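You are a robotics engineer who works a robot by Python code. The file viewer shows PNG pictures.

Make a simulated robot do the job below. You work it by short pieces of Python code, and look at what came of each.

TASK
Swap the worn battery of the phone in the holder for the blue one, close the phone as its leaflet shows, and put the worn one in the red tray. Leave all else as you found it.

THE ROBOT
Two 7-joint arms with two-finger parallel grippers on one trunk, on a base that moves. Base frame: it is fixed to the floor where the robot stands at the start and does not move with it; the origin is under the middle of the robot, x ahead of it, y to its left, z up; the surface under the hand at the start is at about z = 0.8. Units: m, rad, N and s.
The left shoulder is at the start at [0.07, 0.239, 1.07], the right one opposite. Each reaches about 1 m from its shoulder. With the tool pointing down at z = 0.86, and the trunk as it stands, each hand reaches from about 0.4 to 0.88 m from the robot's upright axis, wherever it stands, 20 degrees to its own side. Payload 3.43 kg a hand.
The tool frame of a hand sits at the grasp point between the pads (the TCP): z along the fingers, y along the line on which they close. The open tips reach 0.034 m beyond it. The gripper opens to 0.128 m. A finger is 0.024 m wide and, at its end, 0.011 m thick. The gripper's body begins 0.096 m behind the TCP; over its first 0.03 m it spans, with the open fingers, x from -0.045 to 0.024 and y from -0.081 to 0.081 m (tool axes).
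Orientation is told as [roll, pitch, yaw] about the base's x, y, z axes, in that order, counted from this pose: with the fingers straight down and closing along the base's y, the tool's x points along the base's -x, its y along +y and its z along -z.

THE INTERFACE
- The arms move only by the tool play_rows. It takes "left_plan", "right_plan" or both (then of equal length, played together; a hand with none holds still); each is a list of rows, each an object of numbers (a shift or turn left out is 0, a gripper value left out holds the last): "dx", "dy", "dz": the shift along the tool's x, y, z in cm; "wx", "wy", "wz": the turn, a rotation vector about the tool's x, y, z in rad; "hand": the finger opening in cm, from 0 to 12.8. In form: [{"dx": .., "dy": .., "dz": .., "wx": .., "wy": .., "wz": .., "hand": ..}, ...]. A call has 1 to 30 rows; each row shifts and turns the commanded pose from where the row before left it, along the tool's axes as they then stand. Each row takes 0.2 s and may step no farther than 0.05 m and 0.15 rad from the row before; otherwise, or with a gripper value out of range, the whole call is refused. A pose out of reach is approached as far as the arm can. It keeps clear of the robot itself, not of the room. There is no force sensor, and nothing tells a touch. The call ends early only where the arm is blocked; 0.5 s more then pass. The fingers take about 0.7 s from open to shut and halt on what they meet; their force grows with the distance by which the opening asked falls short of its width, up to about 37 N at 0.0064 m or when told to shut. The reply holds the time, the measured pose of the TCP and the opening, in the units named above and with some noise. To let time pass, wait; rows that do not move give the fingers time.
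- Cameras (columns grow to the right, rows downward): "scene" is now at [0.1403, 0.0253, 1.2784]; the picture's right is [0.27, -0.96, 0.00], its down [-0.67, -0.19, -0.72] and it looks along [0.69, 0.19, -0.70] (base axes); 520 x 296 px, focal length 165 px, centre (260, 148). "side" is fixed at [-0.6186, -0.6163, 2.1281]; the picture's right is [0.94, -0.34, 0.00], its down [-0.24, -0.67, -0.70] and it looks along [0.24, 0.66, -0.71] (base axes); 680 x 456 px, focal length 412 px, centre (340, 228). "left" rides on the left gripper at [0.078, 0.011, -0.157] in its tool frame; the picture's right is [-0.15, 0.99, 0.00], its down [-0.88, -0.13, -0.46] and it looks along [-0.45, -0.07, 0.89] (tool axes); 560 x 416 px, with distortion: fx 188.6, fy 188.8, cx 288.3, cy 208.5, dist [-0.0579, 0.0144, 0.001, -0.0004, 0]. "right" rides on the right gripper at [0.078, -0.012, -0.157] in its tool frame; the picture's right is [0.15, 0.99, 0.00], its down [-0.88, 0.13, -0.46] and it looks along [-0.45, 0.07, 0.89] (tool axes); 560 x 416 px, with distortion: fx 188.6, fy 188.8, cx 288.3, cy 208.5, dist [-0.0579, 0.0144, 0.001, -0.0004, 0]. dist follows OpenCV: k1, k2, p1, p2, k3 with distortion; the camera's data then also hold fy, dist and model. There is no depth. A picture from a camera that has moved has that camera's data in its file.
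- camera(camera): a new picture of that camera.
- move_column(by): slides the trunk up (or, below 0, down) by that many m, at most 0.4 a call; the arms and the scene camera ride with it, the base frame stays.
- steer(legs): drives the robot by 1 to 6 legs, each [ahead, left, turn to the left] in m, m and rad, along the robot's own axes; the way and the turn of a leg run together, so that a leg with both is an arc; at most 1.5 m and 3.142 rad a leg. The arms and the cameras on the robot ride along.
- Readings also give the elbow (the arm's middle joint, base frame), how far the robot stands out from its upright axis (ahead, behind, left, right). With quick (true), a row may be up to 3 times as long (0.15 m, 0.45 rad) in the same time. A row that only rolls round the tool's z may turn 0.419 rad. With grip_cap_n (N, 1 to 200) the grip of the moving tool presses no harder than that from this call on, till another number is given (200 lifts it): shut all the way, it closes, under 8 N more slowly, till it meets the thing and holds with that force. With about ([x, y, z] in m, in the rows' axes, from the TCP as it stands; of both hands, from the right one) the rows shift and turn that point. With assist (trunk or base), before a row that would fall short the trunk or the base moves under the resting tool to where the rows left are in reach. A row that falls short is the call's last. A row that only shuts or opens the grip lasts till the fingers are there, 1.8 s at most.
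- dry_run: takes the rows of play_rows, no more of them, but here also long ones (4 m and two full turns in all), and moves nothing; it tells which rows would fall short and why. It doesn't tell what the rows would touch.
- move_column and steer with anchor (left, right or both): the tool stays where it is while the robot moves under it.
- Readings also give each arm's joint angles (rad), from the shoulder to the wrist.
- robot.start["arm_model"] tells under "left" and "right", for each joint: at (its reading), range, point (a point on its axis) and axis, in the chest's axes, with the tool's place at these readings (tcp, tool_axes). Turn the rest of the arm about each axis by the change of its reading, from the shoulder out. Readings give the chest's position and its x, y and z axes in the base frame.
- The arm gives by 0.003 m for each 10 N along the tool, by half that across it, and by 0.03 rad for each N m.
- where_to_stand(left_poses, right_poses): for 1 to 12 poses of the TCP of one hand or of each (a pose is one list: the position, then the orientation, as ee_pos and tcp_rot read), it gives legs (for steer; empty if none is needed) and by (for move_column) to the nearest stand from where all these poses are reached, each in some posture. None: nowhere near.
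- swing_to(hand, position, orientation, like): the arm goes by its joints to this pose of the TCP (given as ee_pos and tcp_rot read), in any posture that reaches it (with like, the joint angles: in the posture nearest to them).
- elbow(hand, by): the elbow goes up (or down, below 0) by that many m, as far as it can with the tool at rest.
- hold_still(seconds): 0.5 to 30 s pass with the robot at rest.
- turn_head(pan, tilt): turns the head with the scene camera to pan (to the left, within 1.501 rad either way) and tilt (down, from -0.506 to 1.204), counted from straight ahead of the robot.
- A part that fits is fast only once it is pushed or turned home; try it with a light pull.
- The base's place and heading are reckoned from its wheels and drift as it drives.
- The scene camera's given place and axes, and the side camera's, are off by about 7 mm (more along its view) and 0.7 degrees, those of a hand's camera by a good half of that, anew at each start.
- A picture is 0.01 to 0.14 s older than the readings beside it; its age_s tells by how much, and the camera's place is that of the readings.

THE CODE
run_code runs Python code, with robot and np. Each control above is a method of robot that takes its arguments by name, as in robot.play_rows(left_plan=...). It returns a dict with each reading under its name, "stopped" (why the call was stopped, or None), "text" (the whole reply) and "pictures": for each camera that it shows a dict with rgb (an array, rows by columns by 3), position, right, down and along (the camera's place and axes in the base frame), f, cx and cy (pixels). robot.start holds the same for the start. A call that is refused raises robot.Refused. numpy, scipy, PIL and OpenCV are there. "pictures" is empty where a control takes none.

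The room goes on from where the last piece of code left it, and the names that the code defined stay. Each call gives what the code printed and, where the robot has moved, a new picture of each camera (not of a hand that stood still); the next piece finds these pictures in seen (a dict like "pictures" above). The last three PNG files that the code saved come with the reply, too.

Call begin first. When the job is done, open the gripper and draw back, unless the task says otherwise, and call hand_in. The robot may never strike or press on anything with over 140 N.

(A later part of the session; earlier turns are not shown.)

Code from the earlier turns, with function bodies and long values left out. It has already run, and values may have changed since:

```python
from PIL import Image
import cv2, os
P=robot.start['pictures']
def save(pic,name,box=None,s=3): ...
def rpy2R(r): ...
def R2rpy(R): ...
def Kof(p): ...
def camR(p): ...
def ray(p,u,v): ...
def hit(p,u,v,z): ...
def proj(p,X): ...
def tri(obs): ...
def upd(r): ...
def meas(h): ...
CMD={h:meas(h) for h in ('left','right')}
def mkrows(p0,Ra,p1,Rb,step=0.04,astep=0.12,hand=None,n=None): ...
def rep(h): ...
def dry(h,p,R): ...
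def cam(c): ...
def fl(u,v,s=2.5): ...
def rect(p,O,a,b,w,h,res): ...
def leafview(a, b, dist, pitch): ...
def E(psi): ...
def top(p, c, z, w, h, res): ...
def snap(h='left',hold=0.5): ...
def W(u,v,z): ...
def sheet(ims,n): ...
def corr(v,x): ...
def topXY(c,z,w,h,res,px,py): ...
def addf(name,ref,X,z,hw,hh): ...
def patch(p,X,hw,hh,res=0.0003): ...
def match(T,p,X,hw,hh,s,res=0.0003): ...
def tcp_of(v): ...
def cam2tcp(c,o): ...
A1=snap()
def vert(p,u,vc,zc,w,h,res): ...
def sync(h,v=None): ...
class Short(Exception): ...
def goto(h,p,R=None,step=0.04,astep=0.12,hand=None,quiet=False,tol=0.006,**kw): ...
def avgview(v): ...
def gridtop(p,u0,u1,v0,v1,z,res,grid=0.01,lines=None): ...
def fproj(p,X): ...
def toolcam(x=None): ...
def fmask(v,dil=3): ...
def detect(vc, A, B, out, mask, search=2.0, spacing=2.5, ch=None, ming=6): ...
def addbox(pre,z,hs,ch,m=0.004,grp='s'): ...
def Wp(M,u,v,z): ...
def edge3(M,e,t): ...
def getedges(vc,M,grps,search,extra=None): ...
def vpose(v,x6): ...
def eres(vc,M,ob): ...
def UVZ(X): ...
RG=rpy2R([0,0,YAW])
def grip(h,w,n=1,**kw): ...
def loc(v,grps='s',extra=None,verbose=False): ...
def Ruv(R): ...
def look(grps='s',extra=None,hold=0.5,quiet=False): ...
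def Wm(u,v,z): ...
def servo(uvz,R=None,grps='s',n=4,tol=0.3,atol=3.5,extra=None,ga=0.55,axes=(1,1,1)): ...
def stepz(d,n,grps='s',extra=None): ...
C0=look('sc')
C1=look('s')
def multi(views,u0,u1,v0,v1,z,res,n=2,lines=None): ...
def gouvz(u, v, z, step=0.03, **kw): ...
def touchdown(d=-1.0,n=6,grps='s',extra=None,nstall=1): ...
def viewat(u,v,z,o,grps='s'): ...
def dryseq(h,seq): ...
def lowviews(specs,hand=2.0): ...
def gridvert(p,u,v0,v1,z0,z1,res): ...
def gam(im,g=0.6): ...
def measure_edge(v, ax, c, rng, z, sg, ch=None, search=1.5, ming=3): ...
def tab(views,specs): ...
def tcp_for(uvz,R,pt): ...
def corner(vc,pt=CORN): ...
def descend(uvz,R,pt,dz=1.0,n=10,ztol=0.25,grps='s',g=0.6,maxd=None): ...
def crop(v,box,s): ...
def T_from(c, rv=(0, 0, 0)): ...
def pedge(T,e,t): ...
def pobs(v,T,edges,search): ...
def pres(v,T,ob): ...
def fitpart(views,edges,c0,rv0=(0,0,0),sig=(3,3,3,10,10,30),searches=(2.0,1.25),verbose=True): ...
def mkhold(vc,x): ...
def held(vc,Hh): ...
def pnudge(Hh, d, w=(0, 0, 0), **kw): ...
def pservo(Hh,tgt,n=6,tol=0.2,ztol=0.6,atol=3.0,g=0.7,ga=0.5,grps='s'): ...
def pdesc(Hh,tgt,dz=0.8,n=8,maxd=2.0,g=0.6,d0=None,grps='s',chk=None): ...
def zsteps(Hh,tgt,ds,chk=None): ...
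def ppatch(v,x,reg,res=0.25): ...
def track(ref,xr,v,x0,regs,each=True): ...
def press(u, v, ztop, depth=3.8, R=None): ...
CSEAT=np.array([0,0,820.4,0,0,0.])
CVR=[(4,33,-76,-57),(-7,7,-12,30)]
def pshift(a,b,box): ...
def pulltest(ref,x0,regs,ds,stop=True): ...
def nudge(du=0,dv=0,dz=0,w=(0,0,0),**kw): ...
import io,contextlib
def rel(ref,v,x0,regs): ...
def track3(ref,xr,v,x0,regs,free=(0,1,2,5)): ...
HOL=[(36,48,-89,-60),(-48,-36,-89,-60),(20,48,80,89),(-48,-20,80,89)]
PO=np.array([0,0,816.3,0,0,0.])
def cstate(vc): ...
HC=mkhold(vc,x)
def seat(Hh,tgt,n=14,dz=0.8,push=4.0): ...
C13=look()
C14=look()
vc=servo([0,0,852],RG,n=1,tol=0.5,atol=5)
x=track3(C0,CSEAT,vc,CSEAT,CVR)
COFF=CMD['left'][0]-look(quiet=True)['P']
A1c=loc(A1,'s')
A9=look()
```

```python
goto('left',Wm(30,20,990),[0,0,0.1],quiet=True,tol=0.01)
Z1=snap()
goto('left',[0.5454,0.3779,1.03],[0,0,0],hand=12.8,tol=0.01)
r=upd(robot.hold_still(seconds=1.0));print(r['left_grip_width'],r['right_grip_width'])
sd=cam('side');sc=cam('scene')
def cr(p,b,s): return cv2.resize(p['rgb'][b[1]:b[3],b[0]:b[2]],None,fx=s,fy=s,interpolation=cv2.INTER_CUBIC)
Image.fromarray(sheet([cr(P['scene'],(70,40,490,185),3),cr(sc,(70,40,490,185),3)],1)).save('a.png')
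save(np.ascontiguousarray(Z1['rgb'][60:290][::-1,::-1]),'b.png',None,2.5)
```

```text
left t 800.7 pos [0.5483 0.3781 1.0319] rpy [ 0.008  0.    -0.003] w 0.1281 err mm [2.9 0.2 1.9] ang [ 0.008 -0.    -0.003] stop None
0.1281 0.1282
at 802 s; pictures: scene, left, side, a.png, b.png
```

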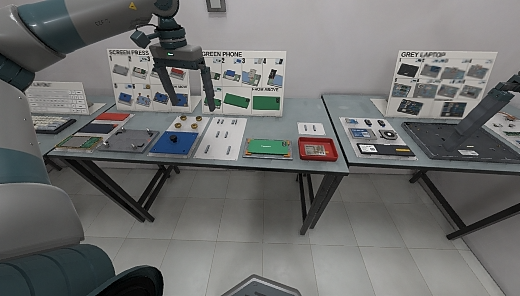

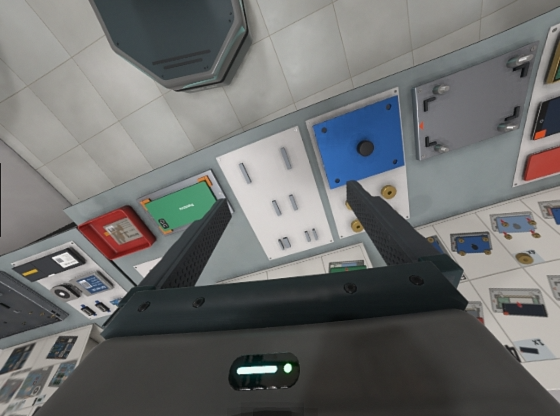

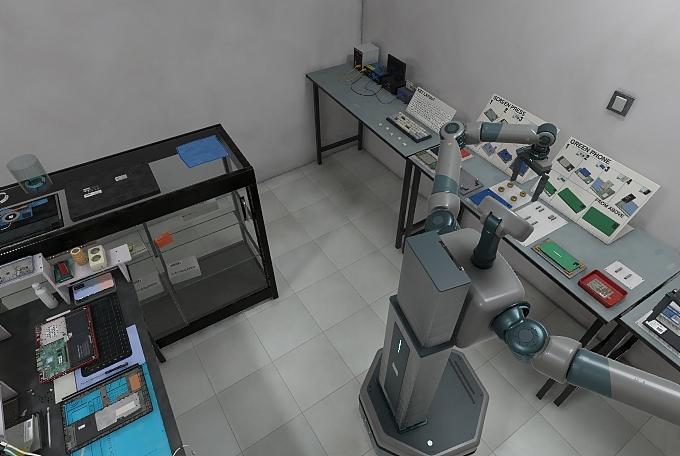

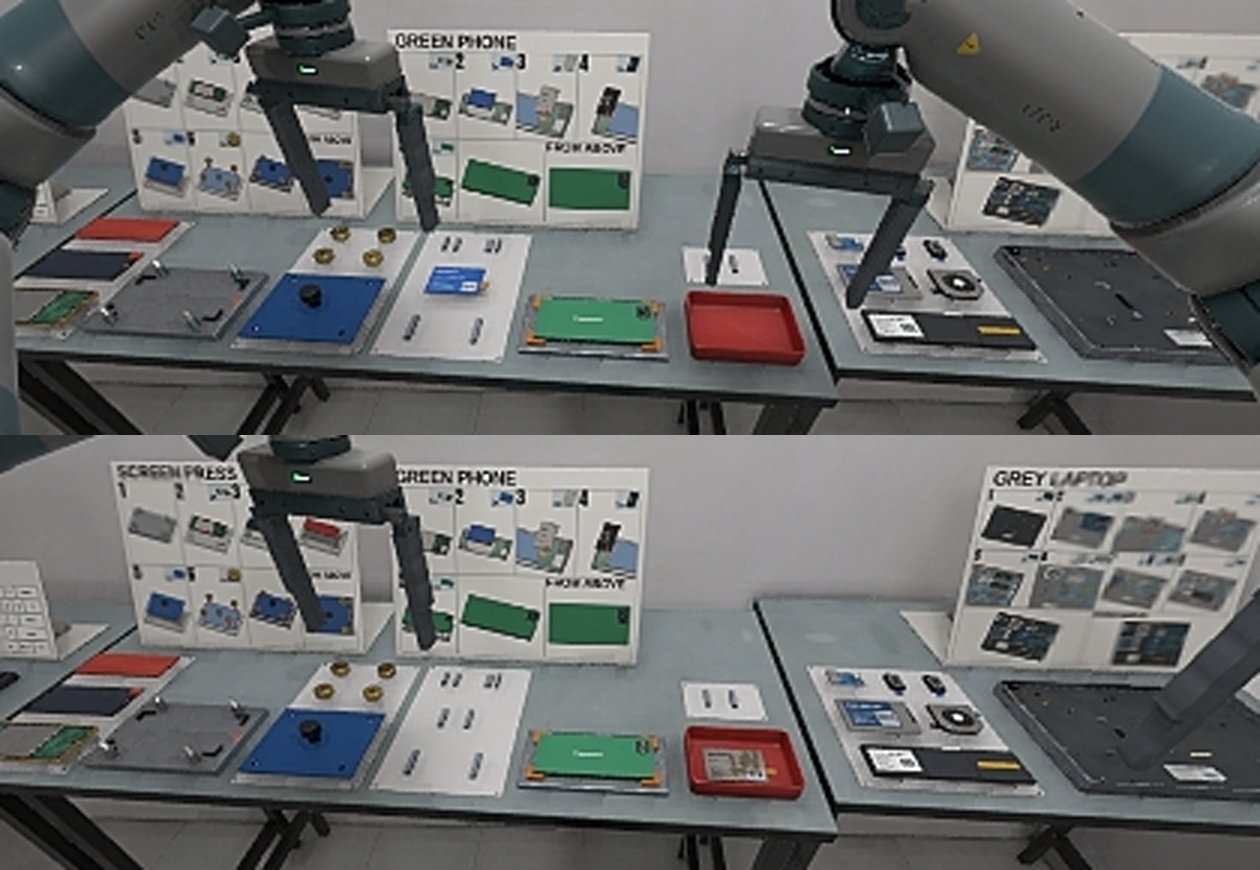

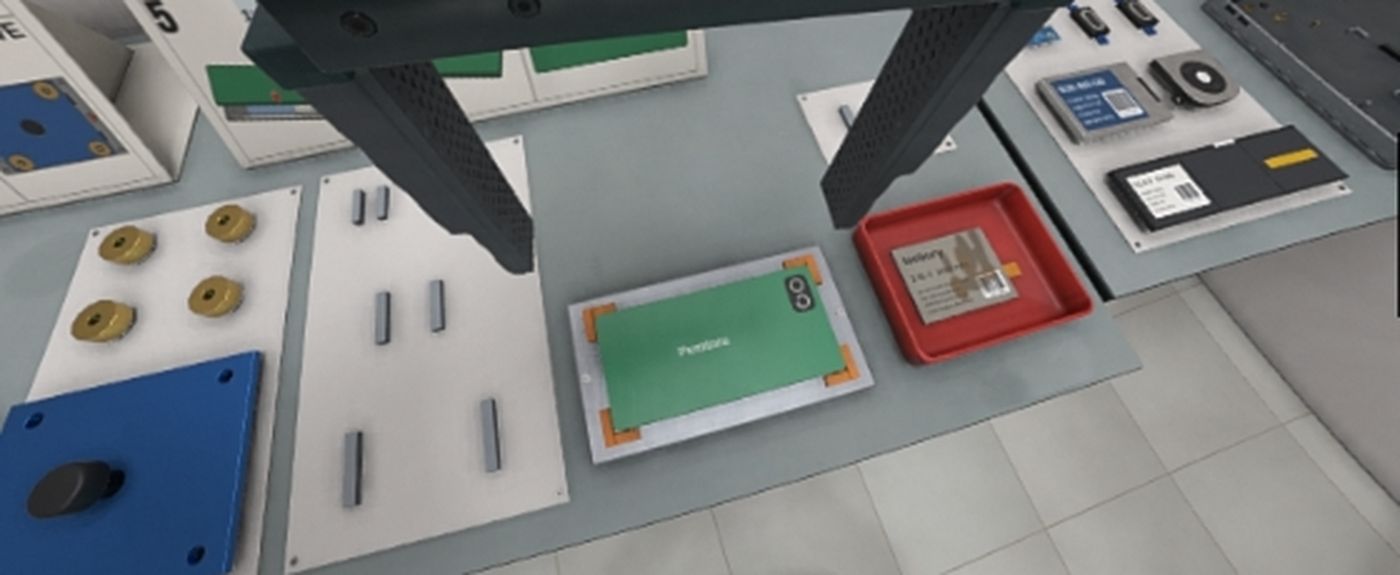

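Request:
hand_in()

```text
Handed in.
```

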